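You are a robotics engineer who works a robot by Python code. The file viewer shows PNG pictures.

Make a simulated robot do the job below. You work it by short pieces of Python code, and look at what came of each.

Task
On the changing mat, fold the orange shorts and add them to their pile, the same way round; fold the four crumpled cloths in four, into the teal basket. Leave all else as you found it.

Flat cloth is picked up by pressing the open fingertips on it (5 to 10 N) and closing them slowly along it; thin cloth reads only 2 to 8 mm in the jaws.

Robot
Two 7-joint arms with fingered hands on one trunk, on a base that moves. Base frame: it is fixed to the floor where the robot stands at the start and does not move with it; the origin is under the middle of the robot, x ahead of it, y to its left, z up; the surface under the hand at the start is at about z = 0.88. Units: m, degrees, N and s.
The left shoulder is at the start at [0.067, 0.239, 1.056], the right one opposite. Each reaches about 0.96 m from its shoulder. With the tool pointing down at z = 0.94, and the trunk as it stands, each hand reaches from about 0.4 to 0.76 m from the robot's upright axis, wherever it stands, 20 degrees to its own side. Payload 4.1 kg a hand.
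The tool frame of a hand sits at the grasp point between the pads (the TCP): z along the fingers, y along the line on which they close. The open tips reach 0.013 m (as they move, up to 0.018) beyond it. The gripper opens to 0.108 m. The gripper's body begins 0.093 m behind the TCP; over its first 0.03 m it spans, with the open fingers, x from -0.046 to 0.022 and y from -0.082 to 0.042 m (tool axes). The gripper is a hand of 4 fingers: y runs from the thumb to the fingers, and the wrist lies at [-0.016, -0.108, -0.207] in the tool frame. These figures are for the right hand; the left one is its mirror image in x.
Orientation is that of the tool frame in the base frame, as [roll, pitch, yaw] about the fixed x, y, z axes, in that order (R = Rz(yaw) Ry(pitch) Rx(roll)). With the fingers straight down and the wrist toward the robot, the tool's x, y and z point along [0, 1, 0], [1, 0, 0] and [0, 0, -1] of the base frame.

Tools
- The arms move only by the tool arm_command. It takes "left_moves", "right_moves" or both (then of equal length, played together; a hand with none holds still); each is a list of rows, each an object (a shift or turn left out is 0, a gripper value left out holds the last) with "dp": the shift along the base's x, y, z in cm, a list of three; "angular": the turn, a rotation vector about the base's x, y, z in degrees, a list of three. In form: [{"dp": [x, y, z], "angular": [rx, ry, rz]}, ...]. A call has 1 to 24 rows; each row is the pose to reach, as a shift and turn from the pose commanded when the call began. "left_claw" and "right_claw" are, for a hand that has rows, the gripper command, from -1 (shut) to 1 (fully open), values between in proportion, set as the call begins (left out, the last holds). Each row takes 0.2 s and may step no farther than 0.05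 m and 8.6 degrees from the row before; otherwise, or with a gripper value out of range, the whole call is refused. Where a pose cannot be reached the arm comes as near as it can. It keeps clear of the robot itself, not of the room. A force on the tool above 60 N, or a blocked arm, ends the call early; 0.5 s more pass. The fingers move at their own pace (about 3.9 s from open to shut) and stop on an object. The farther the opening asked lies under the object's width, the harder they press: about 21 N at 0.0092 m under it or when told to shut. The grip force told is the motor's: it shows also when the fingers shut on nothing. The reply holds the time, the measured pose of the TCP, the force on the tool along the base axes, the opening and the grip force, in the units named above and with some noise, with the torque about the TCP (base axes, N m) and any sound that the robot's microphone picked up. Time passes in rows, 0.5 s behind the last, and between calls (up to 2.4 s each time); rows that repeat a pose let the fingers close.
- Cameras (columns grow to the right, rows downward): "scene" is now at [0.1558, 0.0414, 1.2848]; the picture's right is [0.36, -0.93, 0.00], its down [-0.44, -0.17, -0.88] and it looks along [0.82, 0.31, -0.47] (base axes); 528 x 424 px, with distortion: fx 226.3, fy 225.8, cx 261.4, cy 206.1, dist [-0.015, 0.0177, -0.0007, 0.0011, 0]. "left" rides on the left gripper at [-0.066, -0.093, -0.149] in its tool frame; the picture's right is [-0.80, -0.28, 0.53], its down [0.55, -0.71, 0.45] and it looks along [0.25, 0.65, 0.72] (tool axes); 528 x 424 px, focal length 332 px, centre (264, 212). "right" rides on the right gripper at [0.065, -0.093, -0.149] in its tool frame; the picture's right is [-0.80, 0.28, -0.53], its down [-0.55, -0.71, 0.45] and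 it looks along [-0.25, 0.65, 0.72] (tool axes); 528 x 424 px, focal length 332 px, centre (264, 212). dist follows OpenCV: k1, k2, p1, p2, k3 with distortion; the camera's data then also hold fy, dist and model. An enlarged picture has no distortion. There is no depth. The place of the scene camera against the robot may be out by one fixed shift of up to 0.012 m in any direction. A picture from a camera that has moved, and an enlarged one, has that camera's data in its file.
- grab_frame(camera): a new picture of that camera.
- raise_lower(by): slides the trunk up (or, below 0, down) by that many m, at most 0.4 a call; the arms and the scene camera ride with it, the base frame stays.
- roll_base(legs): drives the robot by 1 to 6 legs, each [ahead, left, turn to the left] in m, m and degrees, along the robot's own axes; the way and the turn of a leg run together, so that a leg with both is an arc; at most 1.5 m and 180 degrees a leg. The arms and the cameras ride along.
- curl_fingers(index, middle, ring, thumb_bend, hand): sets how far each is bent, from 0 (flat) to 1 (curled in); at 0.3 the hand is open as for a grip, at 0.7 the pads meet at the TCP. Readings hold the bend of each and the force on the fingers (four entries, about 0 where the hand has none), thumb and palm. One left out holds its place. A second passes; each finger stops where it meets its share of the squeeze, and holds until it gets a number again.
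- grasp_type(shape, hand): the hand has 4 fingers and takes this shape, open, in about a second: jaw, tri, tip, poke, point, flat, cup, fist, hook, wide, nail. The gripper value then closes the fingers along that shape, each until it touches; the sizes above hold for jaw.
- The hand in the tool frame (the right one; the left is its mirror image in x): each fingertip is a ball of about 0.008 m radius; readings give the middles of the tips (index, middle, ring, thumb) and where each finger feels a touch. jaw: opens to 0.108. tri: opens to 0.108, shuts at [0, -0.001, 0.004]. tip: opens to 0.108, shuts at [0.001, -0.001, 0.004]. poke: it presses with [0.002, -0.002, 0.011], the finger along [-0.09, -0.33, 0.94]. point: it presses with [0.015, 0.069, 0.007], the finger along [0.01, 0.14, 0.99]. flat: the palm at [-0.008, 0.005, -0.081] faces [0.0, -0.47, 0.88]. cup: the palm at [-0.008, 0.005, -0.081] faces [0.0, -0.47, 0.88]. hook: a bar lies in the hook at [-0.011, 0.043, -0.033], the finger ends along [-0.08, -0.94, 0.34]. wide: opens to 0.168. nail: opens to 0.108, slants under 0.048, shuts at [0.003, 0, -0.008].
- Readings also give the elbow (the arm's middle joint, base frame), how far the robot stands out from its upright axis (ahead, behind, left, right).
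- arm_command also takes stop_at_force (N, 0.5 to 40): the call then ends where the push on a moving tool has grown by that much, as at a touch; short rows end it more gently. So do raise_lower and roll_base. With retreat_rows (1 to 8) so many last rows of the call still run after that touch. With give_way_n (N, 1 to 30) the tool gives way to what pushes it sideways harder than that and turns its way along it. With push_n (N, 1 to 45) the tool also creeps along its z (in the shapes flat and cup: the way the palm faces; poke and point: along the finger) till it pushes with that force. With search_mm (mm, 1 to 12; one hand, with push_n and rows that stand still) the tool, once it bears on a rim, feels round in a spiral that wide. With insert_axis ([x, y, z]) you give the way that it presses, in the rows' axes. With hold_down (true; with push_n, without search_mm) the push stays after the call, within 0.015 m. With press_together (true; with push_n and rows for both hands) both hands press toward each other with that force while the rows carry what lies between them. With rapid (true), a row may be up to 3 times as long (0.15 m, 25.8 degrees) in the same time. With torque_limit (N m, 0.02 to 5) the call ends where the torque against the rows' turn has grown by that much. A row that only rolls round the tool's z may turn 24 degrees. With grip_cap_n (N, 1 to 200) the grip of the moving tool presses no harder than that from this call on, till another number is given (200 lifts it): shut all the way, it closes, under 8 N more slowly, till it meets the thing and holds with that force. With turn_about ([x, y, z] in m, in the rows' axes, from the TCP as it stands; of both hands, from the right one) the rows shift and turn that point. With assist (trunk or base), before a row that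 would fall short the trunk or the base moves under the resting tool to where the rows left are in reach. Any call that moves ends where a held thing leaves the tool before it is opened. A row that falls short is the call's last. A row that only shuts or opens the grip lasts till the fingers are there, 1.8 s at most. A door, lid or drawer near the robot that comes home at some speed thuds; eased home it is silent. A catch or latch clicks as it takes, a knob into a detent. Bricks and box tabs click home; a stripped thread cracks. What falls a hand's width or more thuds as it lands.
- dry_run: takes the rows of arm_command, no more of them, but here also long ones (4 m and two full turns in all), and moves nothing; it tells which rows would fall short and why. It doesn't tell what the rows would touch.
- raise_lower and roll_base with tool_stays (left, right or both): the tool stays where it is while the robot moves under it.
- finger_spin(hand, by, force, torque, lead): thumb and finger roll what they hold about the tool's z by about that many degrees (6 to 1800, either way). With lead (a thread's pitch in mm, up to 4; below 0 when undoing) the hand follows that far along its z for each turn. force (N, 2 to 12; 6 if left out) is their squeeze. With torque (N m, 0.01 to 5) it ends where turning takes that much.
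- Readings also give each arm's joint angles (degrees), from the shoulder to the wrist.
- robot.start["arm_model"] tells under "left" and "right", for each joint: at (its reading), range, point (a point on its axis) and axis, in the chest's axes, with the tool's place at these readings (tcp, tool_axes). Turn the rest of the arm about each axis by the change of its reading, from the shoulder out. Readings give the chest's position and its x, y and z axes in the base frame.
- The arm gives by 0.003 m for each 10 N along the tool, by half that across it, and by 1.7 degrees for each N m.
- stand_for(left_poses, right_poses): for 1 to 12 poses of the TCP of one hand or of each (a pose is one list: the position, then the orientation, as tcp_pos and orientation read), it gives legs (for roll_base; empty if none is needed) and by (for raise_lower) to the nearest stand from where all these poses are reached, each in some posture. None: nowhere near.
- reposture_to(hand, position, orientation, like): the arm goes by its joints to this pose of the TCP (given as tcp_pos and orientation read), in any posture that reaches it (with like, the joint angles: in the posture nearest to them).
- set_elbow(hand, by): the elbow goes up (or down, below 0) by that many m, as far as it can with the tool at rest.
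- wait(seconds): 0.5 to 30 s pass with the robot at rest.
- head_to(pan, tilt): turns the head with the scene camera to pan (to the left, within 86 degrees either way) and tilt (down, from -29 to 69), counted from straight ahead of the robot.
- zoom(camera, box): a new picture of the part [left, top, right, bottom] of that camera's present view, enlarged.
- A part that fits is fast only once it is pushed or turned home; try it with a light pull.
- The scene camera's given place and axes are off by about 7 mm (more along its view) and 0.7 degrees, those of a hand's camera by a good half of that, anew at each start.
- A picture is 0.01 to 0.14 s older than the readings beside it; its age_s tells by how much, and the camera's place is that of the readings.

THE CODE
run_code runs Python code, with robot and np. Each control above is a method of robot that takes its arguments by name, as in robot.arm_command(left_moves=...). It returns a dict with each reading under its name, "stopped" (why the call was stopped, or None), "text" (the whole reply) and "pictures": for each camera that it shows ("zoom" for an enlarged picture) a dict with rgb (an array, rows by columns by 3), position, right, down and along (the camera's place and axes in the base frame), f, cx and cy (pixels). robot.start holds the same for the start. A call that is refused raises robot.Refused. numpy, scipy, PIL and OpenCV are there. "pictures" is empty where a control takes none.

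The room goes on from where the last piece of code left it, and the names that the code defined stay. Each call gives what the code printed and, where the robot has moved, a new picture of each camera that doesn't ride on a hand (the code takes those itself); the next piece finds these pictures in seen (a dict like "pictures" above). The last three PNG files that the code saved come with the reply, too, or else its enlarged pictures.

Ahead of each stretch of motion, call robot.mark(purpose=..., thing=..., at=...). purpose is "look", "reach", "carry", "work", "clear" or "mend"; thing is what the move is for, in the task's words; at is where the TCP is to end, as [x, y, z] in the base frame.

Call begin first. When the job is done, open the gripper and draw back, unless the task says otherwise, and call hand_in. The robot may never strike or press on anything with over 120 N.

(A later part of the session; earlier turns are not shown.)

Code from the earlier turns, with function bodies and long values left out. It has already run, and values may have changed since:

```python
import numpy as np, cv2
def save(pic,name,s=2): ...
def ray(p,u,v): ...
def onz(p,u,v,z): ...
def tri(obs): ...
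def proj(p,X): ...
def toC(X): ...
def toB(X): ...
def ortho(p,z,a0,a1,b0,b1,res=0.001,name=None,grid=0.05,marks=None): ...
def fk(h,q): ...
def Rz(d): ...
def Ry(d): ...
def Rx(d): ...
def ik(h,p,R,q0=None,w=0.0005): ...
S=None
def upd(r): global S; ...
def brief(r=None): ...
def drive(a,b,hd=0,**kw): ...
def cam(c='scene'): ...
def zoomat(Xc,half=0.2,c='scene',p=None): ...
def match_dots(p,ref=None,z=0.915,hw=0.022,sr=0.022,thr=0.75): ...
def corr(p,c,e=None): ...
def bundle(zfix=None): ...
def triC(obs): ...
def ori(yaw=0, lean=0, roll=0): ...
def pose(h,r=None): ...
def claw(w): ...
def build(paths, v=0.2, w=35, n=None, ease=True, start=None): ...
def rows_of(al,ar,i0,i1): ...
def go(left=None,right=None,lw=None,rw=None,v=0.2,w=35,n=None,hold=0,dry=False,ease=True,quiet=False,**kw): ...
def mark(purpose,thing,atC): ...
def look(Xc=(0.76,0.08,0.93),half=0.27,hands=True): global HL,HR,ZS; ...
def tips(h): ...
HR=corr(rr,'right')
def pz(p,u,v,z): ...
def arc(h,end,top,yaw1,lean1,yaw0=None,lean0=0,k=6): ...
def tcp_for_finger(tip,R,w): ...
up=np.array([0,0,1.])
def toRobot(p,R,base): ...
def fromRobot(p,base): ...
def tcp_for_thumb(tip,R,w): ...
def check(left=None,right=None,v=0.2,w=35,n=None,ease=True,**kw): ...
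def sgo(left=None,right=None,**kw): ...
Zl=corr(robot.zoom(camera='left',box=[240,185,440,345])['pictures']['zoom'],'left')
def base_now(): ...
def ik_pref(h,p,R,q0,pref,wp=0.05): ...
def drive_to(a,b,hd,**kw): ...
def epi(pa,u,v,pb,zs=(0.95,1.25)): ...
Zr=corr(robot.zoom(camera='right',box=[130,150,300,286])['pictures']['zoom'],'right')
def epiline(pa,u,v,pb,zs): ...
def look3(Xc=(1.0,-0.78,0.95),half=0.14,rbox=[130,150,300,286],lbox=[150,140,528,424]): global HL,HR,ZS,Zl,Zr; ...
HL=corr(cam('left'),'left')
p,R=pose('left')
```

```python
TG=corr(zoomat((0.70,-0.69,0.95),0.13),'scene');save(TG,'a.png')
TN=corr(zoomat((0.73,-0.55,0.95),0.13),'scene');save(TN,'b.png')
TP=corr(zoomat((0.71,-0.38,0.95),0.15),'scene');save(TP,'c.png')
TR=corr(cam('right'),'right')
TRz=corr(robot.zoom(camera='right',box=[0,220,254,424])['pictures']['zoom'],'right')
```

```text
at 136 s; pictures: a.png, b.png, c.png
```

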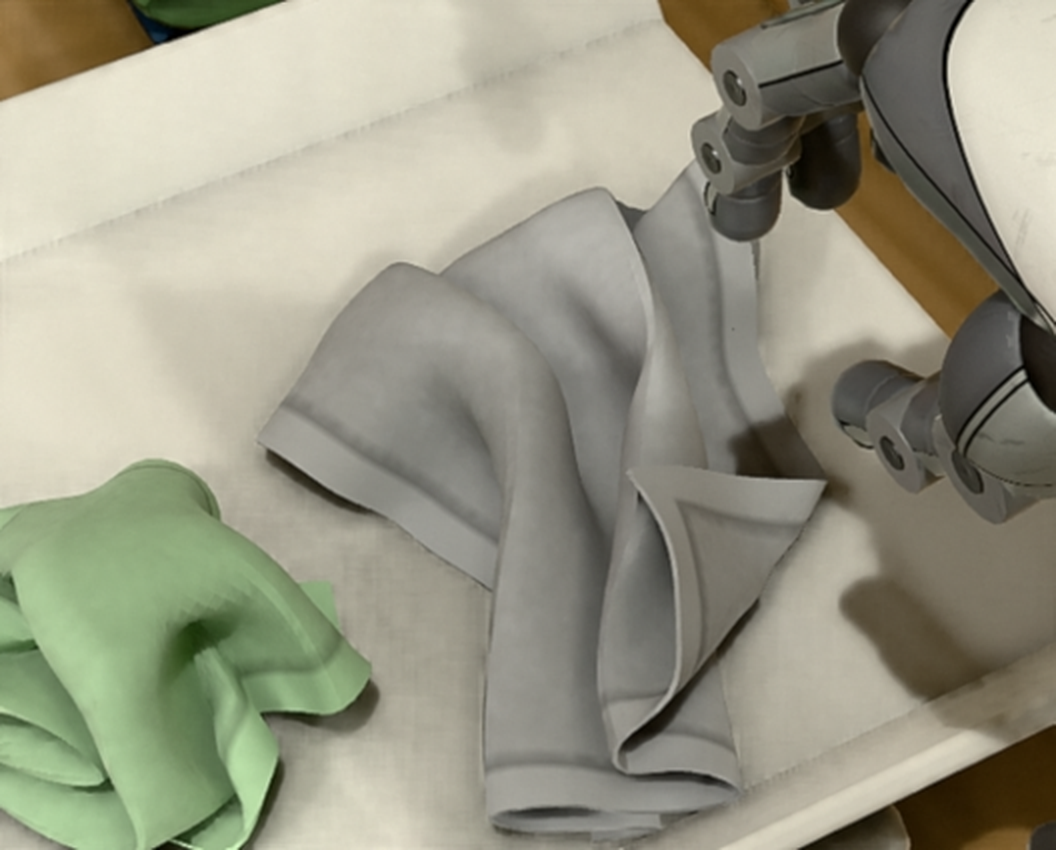

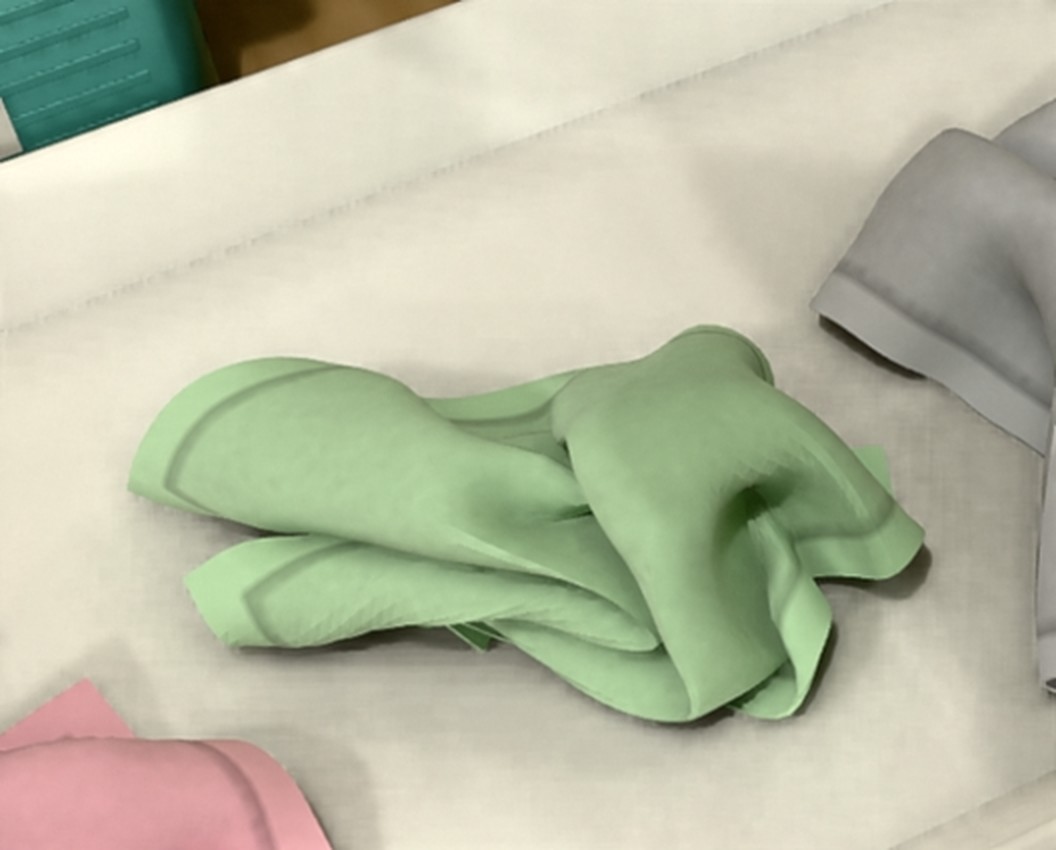

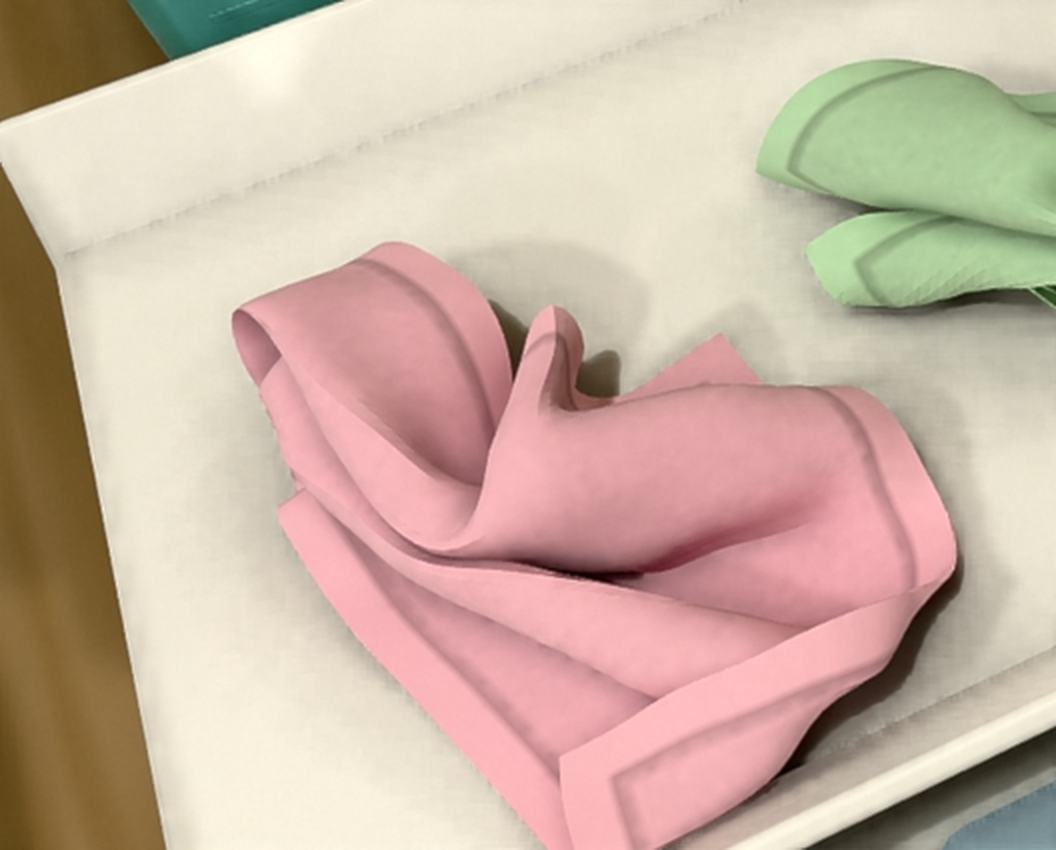

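```python
mark('reach','yellow cloth on the mat',[1.02,0.23,1.04])
drive_to(0.175,0.05,0)
upd(robot.raise_lower(by=float(1.335-S['chest position'][2])));brief()
look((1.03,0.05,0.94),0.17)
```

```text
STOPPED: stopped in leg 1: the robot was blocked (base on something outside, ahead, 0.26 m up); the commanded pose is now the measured one
L C=[ 1.0298 -0.5322  1.0375] rpy=[  8.3 -15.3 -63.8] F=[-0.7  1.1  0.1] w=0.0345 g=0.1 ff=[0.0, 0.0, 0.0, 0.0, 0.0, 0.0] q=[  85   51 -104   81   48  -14   50]
R C=[ 0.6332 -0.6     1.0804] rpy=[ -0.1 -34.7  -0.2] F=[-0.2  1.1  0.4] w=0.0291 g=0.0 ff=[0.1, 0.0, 0.0, 0.0, 0.0, 0.0] q=[ 18  25 -42 144  -7 -75  37]
base C=[ 0.1965 -0.3203] hd=-25.8 chest z=1.285 out=[0.9, 0.29, 0.51, 0.46] t=142.1
L C=[ 1.0293 -0.5335  1.0881] rpy=[  8.3 -15.2 -63.8] F=[-0.5  0.9  0. ] w=0.0345 g=0.1 ff=[0.0, 0.0, 0.0, 0.1, 0.0, 0.0] q=[  85   51 -104   81   49  -14   49]
R C=[ 0.6321 -0.6018  1.1303] rpy=[ -0.1 -34.7  -0.3] F=[-1.4  0.9  0.9] w=0.0291 g=0.0 ff=[0.1, 0.1, 0.0, 0.0, 0.0, 0.0] q=[ 17  26 -42 144  -7 -75  37]
base C=[ 0.1961 -0.3205] hd=-25.8 chest z=1.335 out=[0.9, 0.29, 0.51, 0.46] t=143.3
at 143 s; pictures: scene, a.png, b.png, c.png
```

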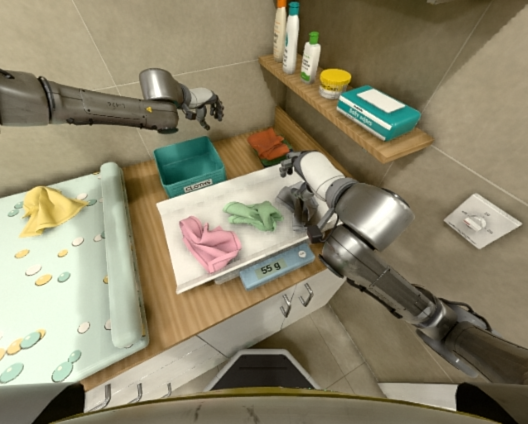

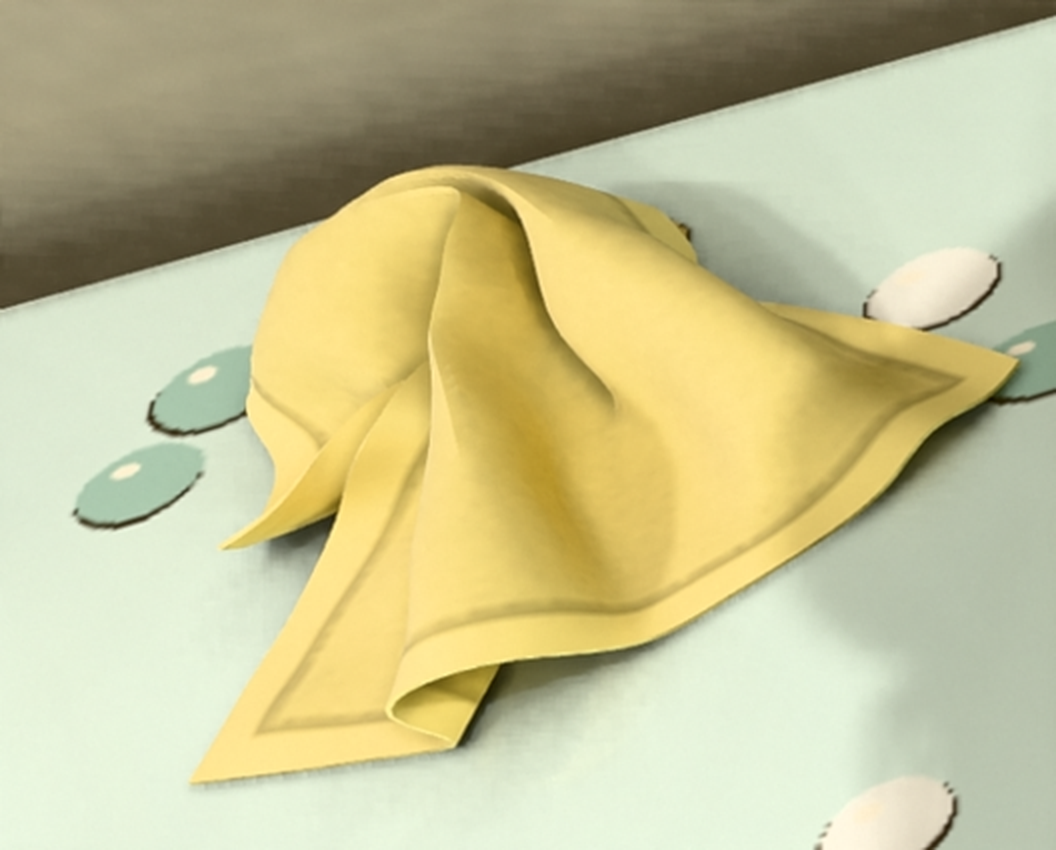

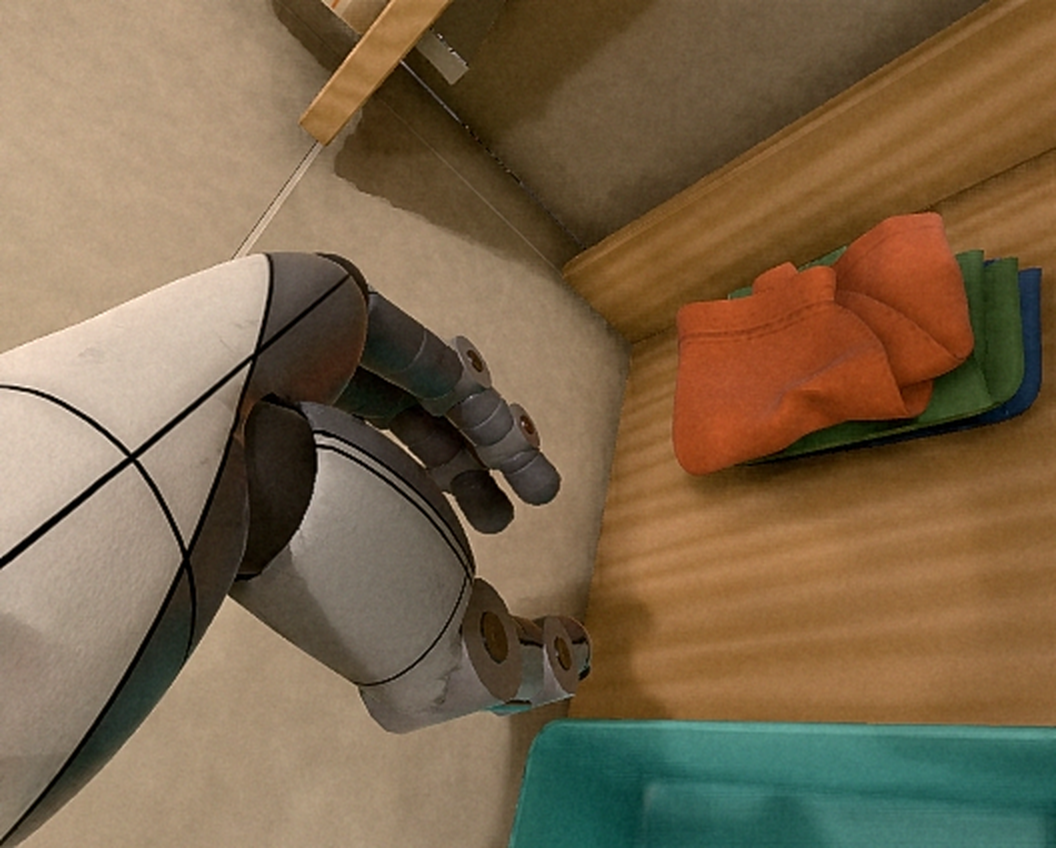

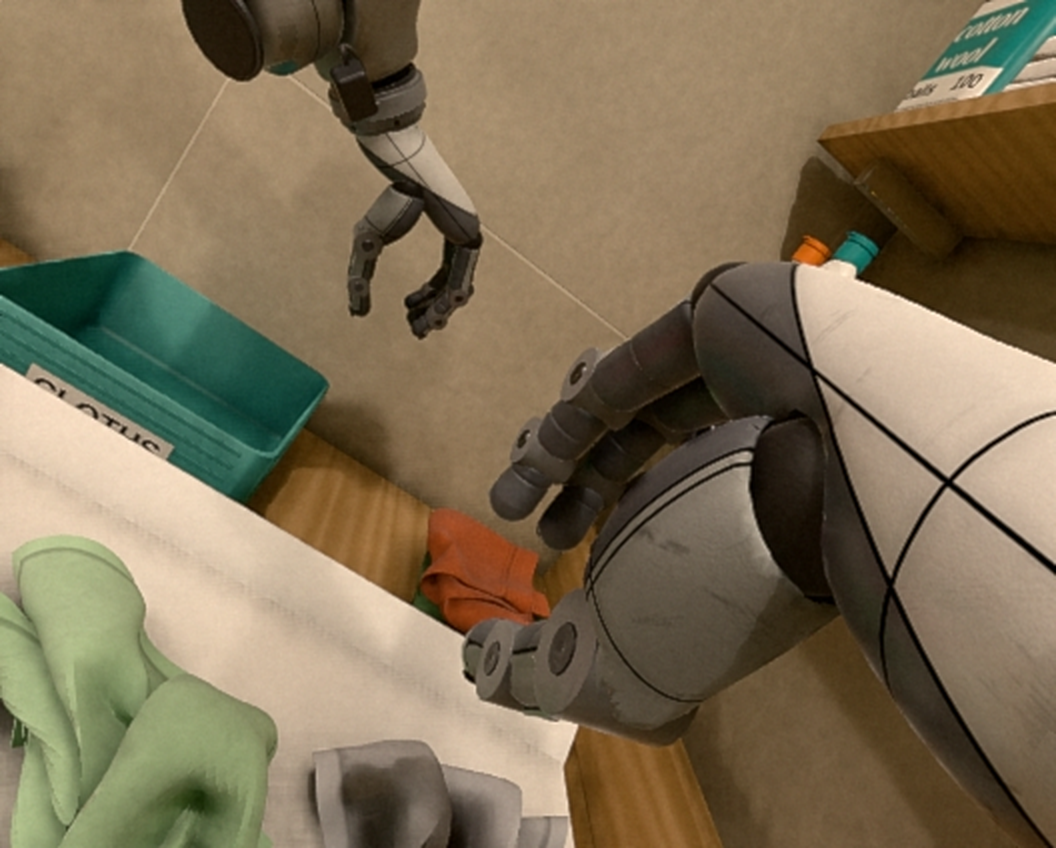

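```python
def drive_path(pts,**kw):
    x,y,h0=S['robot x, y, heading'];cur=np.array([x,y,0]);legs=[]
    for a,b,hd in pts:
        T=toB([a,b,0]);dh=hd+20.7-h0;dm=Rz(-h0-dh/2)@(T-cur)
        if abs(dh)>1: dm*=np.radians(dh/2)/np.sin(np.radians(dh/2))
        legs.append([float(dm[0]),float(dm[1]),float(dh)]);cur=T;h0+=dh
    r=upd(robot.roll_base(legs=legs,**kw));brief();return r
mark('mend','away from the cupboard, on to the yellow cloth',[1.0,0.23,1.09])
drive_path([(0.135,-0.2,-15),(0.155,0.05,0)])
look((1.03,0.05,0.94),0.17)
```

```text
L C=[0.9993 0.2195 1.0884] rpy=[  8.3 -15.3 -37.9] F=[-0.3  0.7  0. ] w=0.0345 g=0.0 ff=[0.0, 0.0, 0.2, 0.1, 0.0, 0.1] q=[  85   51 -103   81   49  -14   49]
R C=[ 0.6719 -0.0152  1.1309] rpy=[ -0.1 -34.7  25.7] F=[-0.5 -0.   1. ] w=0.0291 g=0.0 ff=[0.0, 0.0, 0.0, 0.0, 0.1, 0.1] q=[ 17  25 -43 144  -7 -75  37]
base C=[0.1583 0.0485] hd=-0.1 chest z=1.335 out=[0.9, 0.29, 0.51, 0.46] t=146.5
at 147 s; pictures: scene, a.png, b.png, c.png
```

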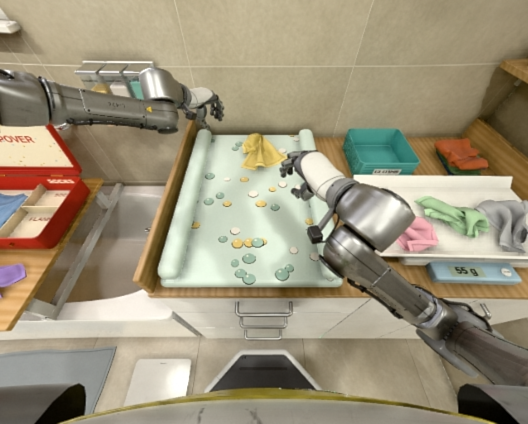

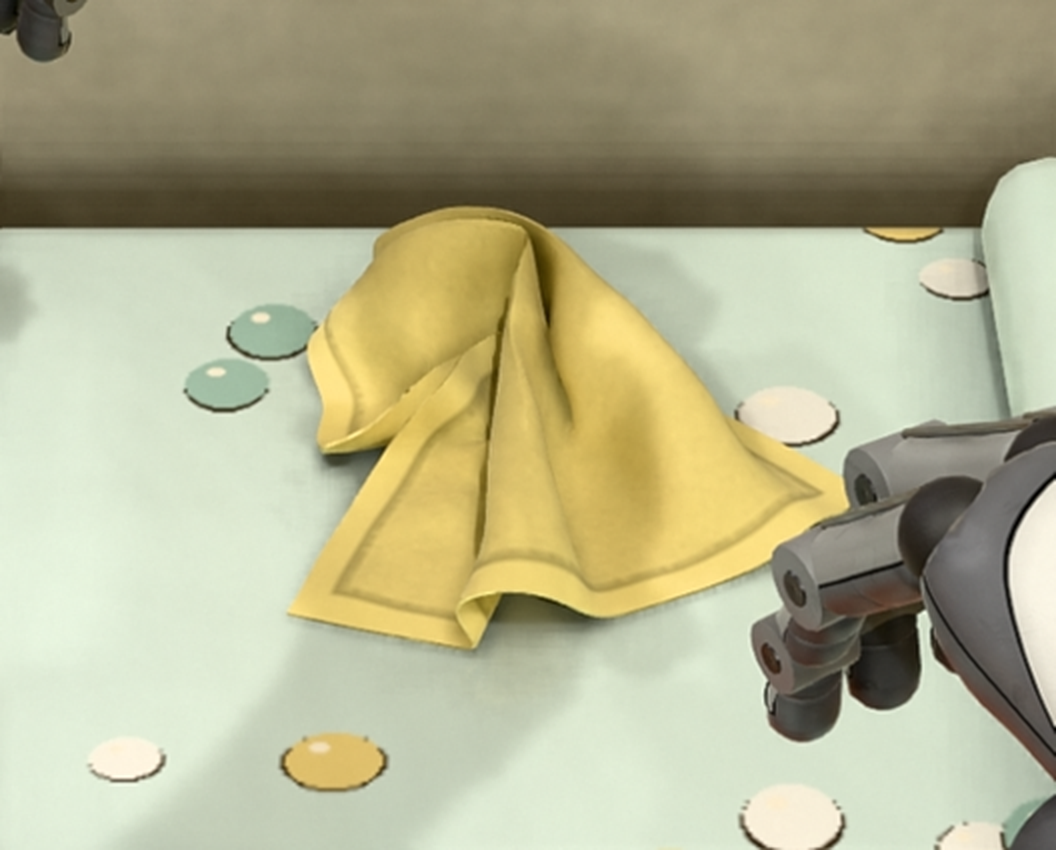

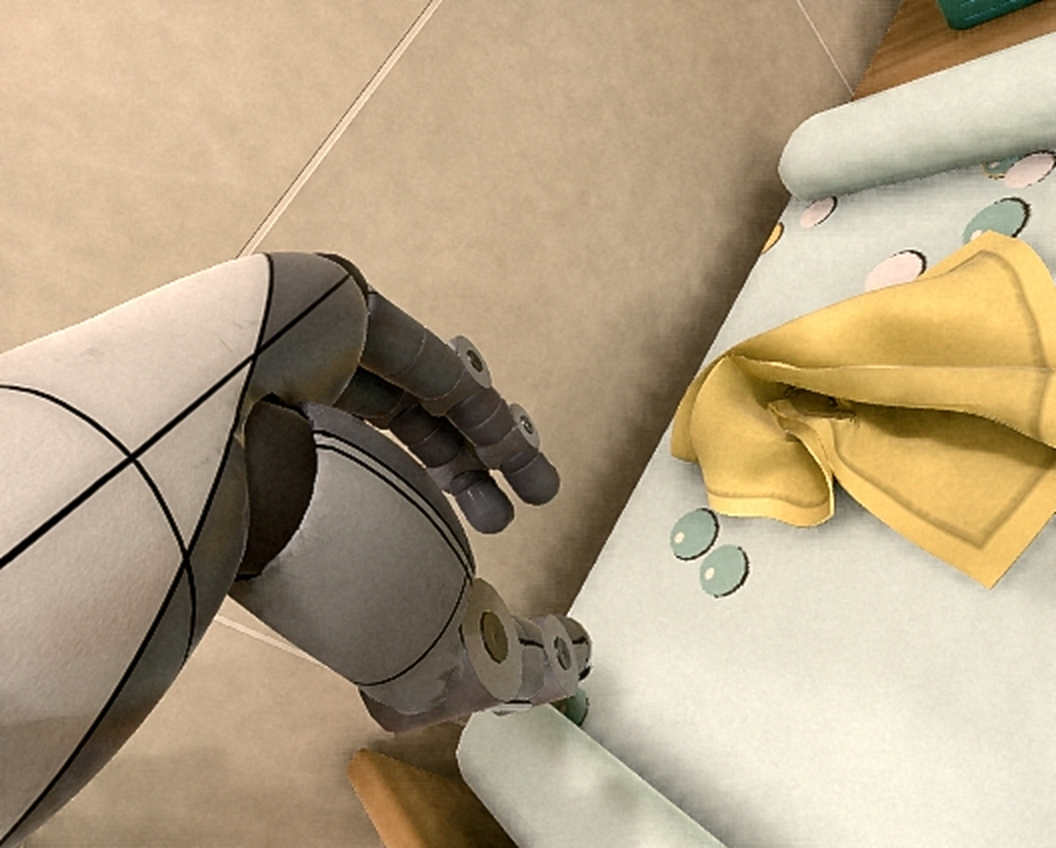

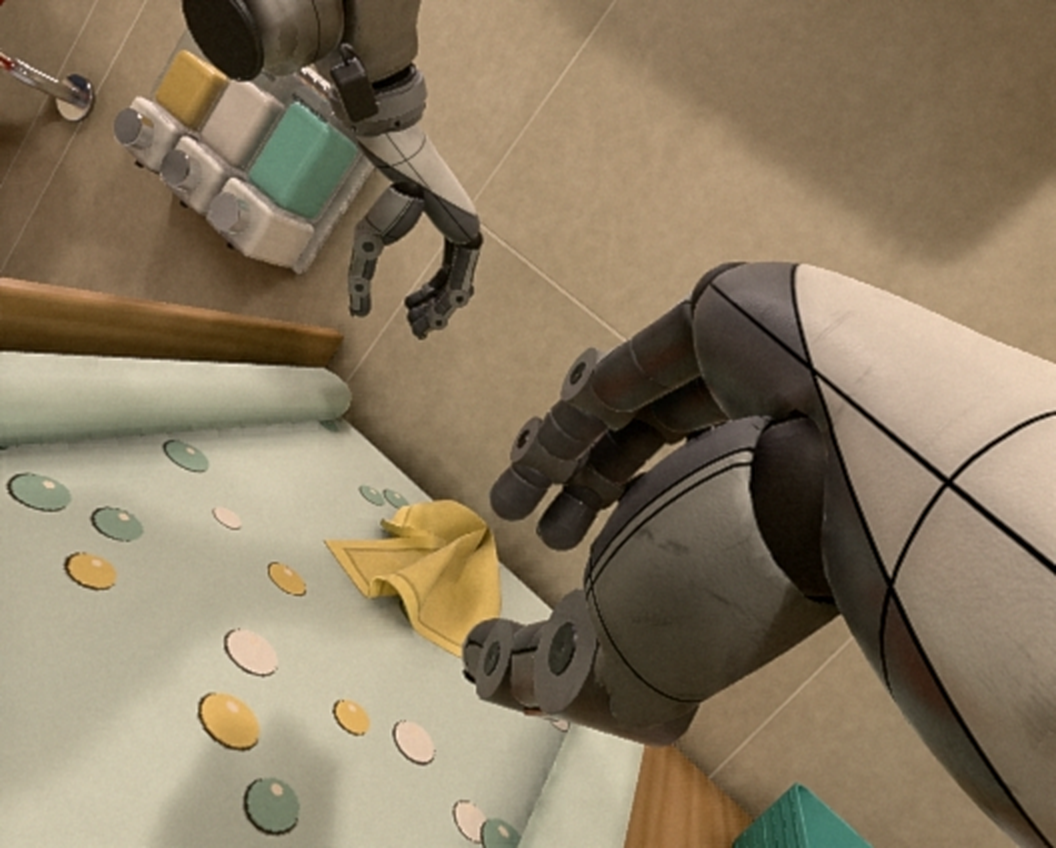

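```python
cA,e=triC([(ZS,288,612),(HL,991,588),(HR,324,541)]);print(cA,e)
print(pz(ZS,288,612,0.918),pz(ZS,472,650,0.918),pz(ZS,385,450,0.918))
def dirv(d): return np.array([np.cos(np.radians(d)),np.sin(np.radians(d)),0])
W=0.028;YA=-50;R=ori(YA,0)
cA=np.array([0.963,0.136,0.925])
g=tcp_for_thumb(cA+dirv(-62)*0.007,R,W);g[2]=0.9278;print(g)
path=[(g+[0.005,0.012,0.07],ori(-46,5,2)),(g+up*0.01,R),(g,R)]
mark('reach','yellow cloth, first corner',g)
sgo(left=path,lw=W,v=0.1)
look((0.98,0.1,0.93),0.12)
```

```text
[0.9631 0.1361 0.9163] [0.0003 0.0003 0.0005]
[0.9608 0.1358 0.918 ] [0.9429 0.0756 0.918 ] [1.0428 0.1073 0.918 ]
[0.9804 0.113  0.9278]
L C=[0.9815 0.1098 0.9296] rpy=[  0.1   0.1 -50. ] F=[-0.8  2.   2.8] w=0.0281 g=0.1 ff=[0.0, 0.0, 0.0, 0.0, 0.0, 0.0] q=[  84   18 -145   36   28   30  100]
R C=[ 0.6712 -0.0178  1.1311] rpy=[  0.  -34.8  25.6] F=[-1.9  0.2  0.1] w=0.0291 g=0.0 ff=[0.0, 0.0, 0.1, 0.0, 0.0, 0.0] q=[ 17  25 -43 144  -7 -75  37]
base C=[0.1583 0.0483] hd=-0.1 chest z=1.336 out=[0.89, 0.29, 0.31, 0.46] t=149.3
at 149 s; pictures: scene, a.png, b.png, c.png
```

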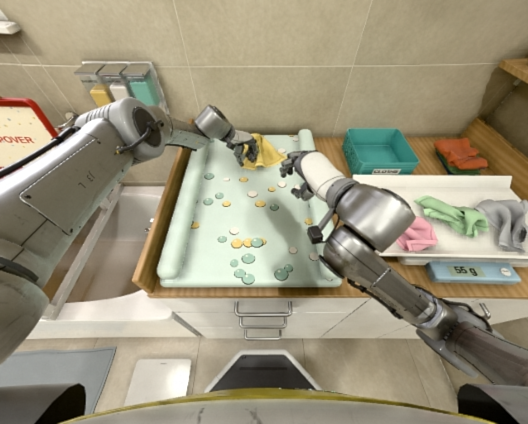

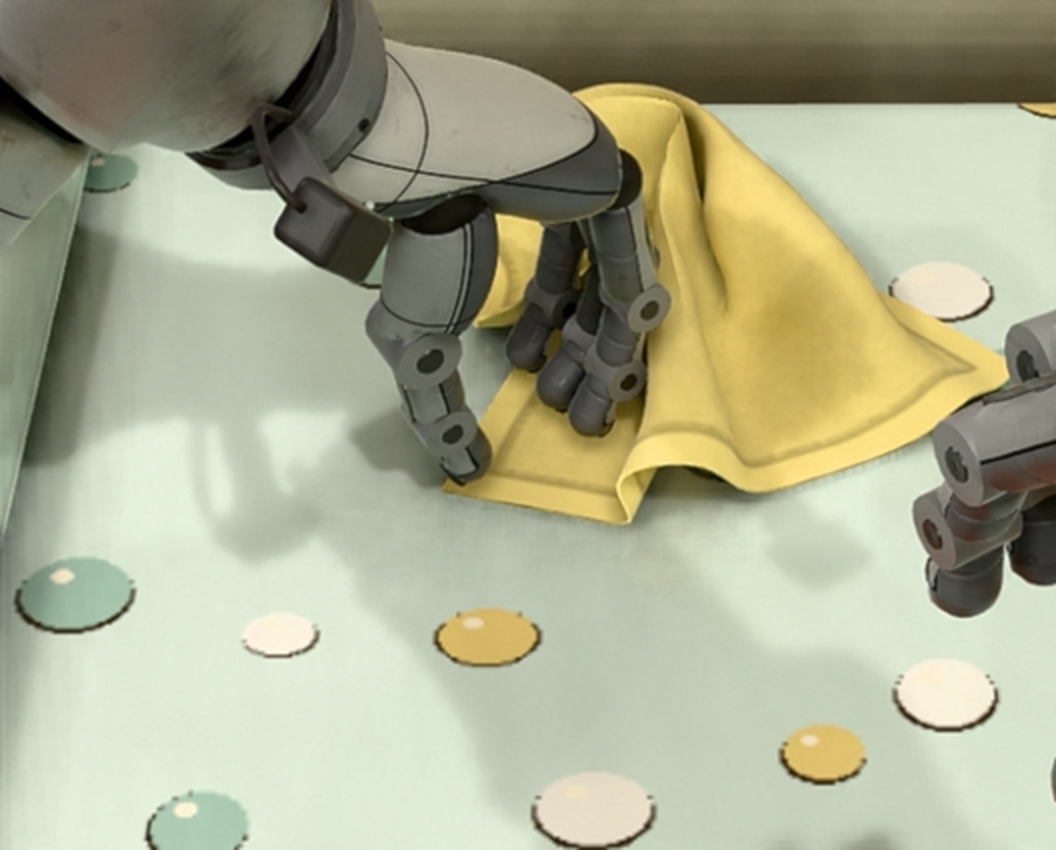

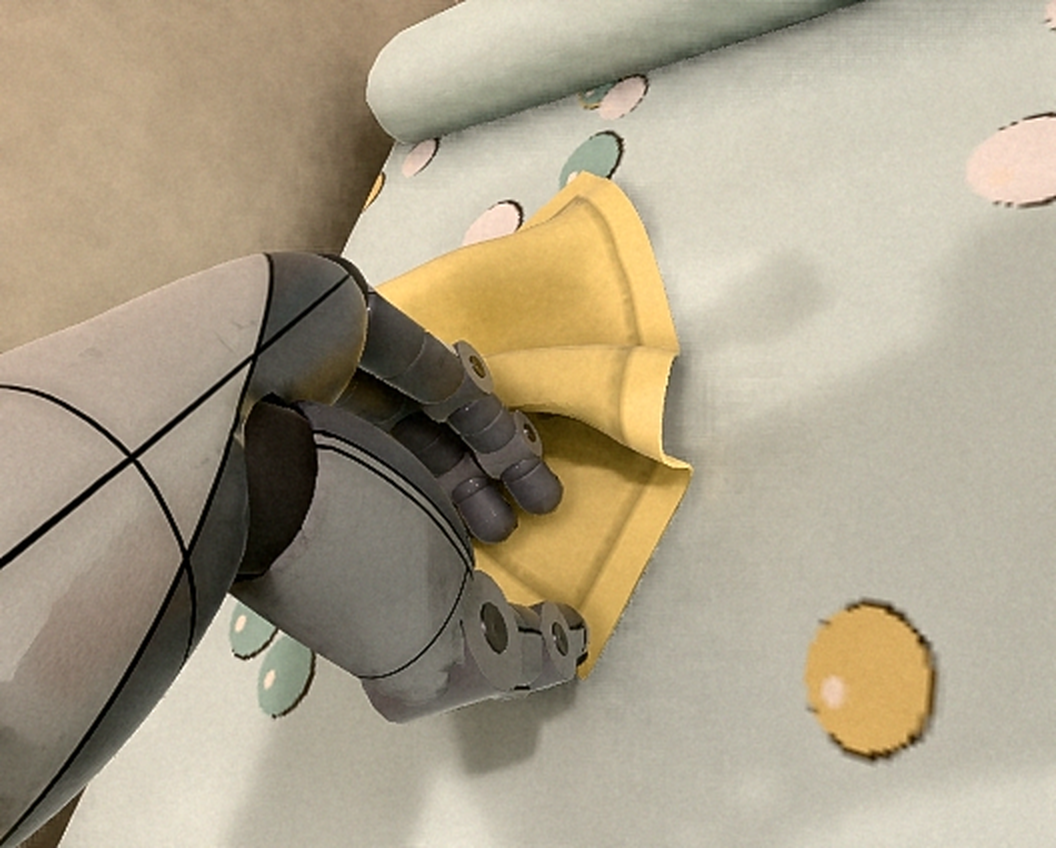

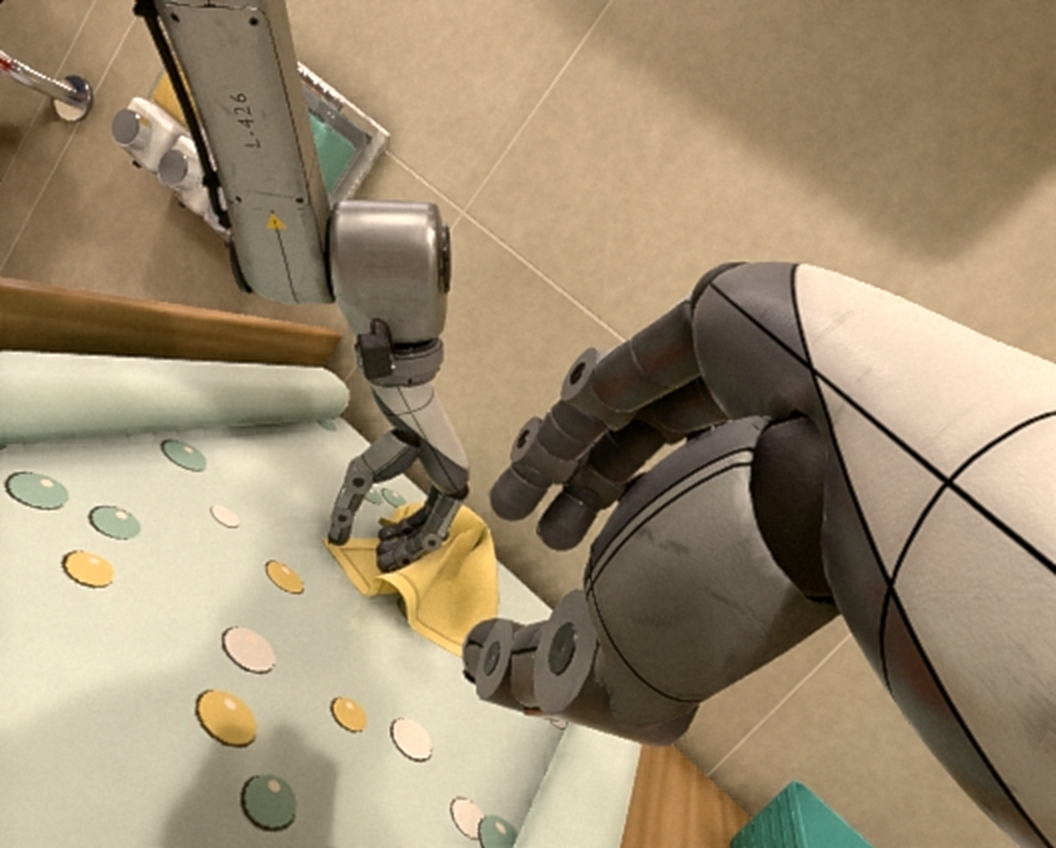

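```python
brief()
look((0.98,0.03,0.93),0.2)
print(tips('left'))
```

```text
L C=[0.9815 0.1098 0.9296] rpy=[  0.1   0.1 -50. ] F=[-0.8  2.   2.8] w=0.0281 g=0.1 ff=[0.0, 0.0, 0.0, 0.0, 0.0, 0.0] q=[  84   18 -145   36   28   30  100]
R C=[ 0.6712 -0.0178  1.1311] rpy=[  0.  -34.8  25.6] F=[-1.9  0.2  0.1] w=0.0291 g=0.0 ff=[0.0, 0.0, 0.1, 0.0, 0.0, 0.0] q=[ 17  25 -43 144  -7 -75  37]
base C=[0.1583 0.0483] hd=-0.1 chest z=1.336 out=[0.89, 0.29, 0.31, 0.46] t=149.3
[[0.9891 0.0887 0.9255]
 [1.0031 0.0992 0.9255]
 [1.0177 0.1105 0.9294]
 [0.967  0.1274 0.9268]]
at 149 s; pictures: a.png, b.png, c.png
```

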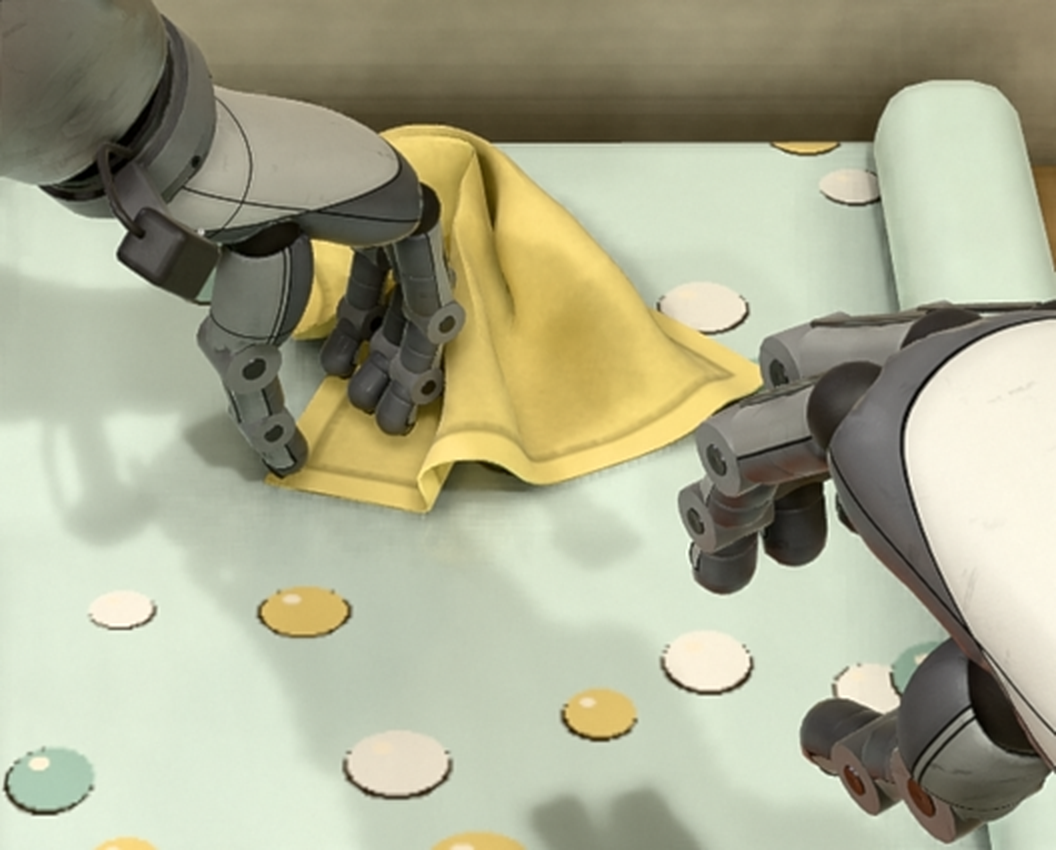

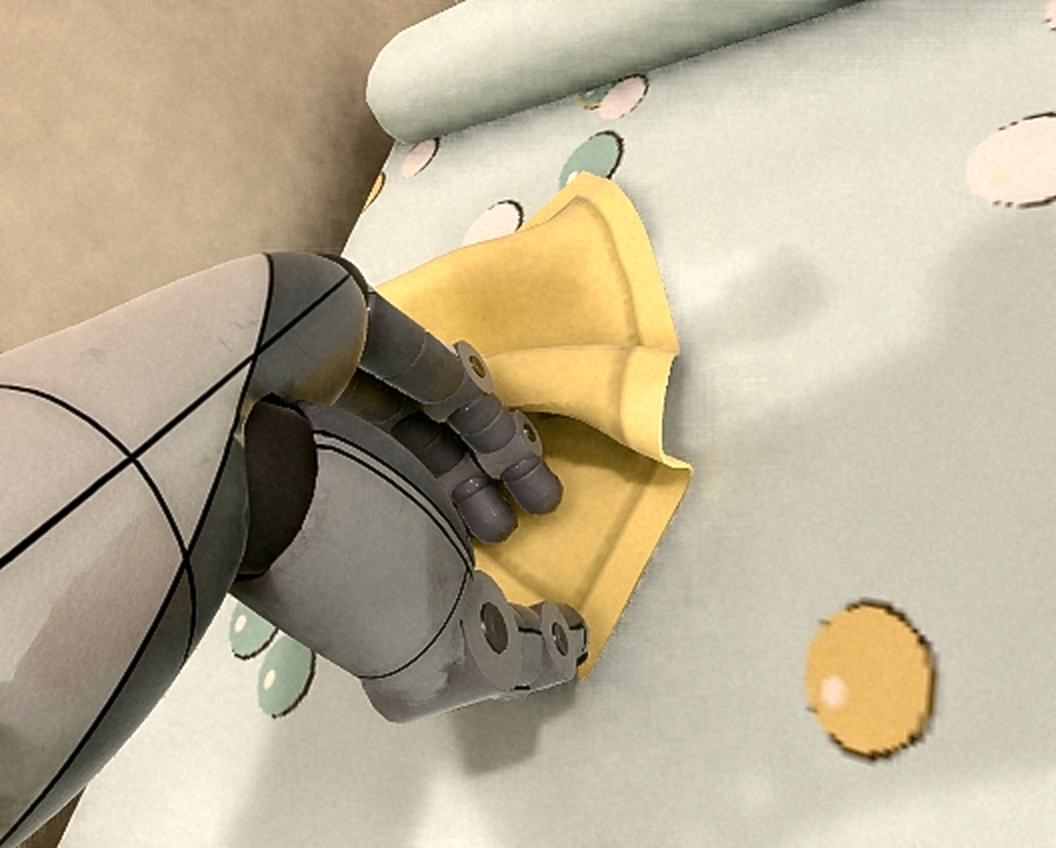

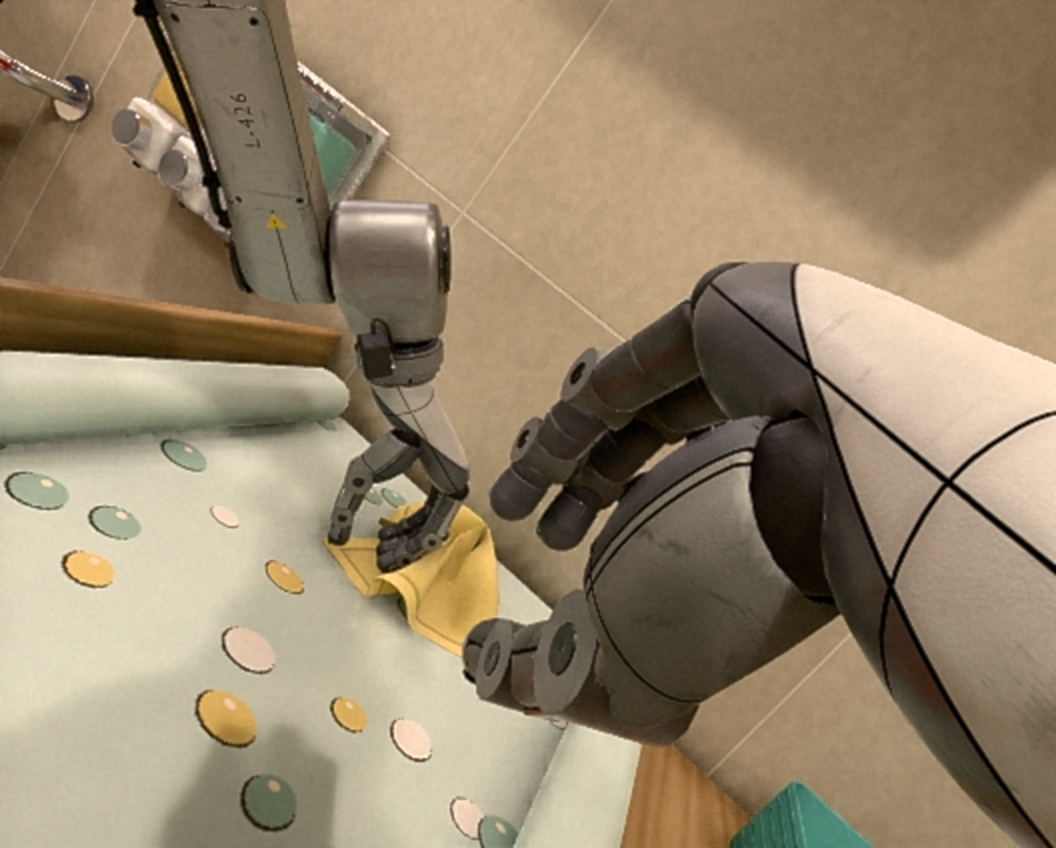

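```python
p,R=pose('left')
tgt=np.array([p[0],p[1],0.9272])
mark('reach','yellow cloth',tgt)
go(left=[(tgt,None)],lw=0,n=2,hold=6,ease=False)
look3((0.98,0.08,0.93),0.12,rbox=[130,220,270,332],lbox=[180,190,400,367])
```

```text
L C=[0.9823 0.1094 0.9282] rpy=[  0.2   0.  -50. ] F=[-0.9  0.4  6.1] w=0.0000 g=21.7 ff=[0.0, 0.0, 0.0, 0.1, 0.1, 0.0] q=[  83   18 -143   34   24   30  102]
R C=[ 0.6717 -0.0181  1.1308] rpy=[  0.  -34.8  25.6] F=[-1.6  0.3  0.1] w=0.0291 g=0.1 ff=[0.0, 0.1, 0.0, 0.1, 0.1, 0.1] q=[ 17  25 -42 144  -7 -75  37]
base C=[0.1583 0.0483] hd=-0.2 chest z=1.336 out=[0.89, 0.29, 0.31, 0.46] t=151.4
at 152 s; pictures: scene, a.png, b.png, c.png
```

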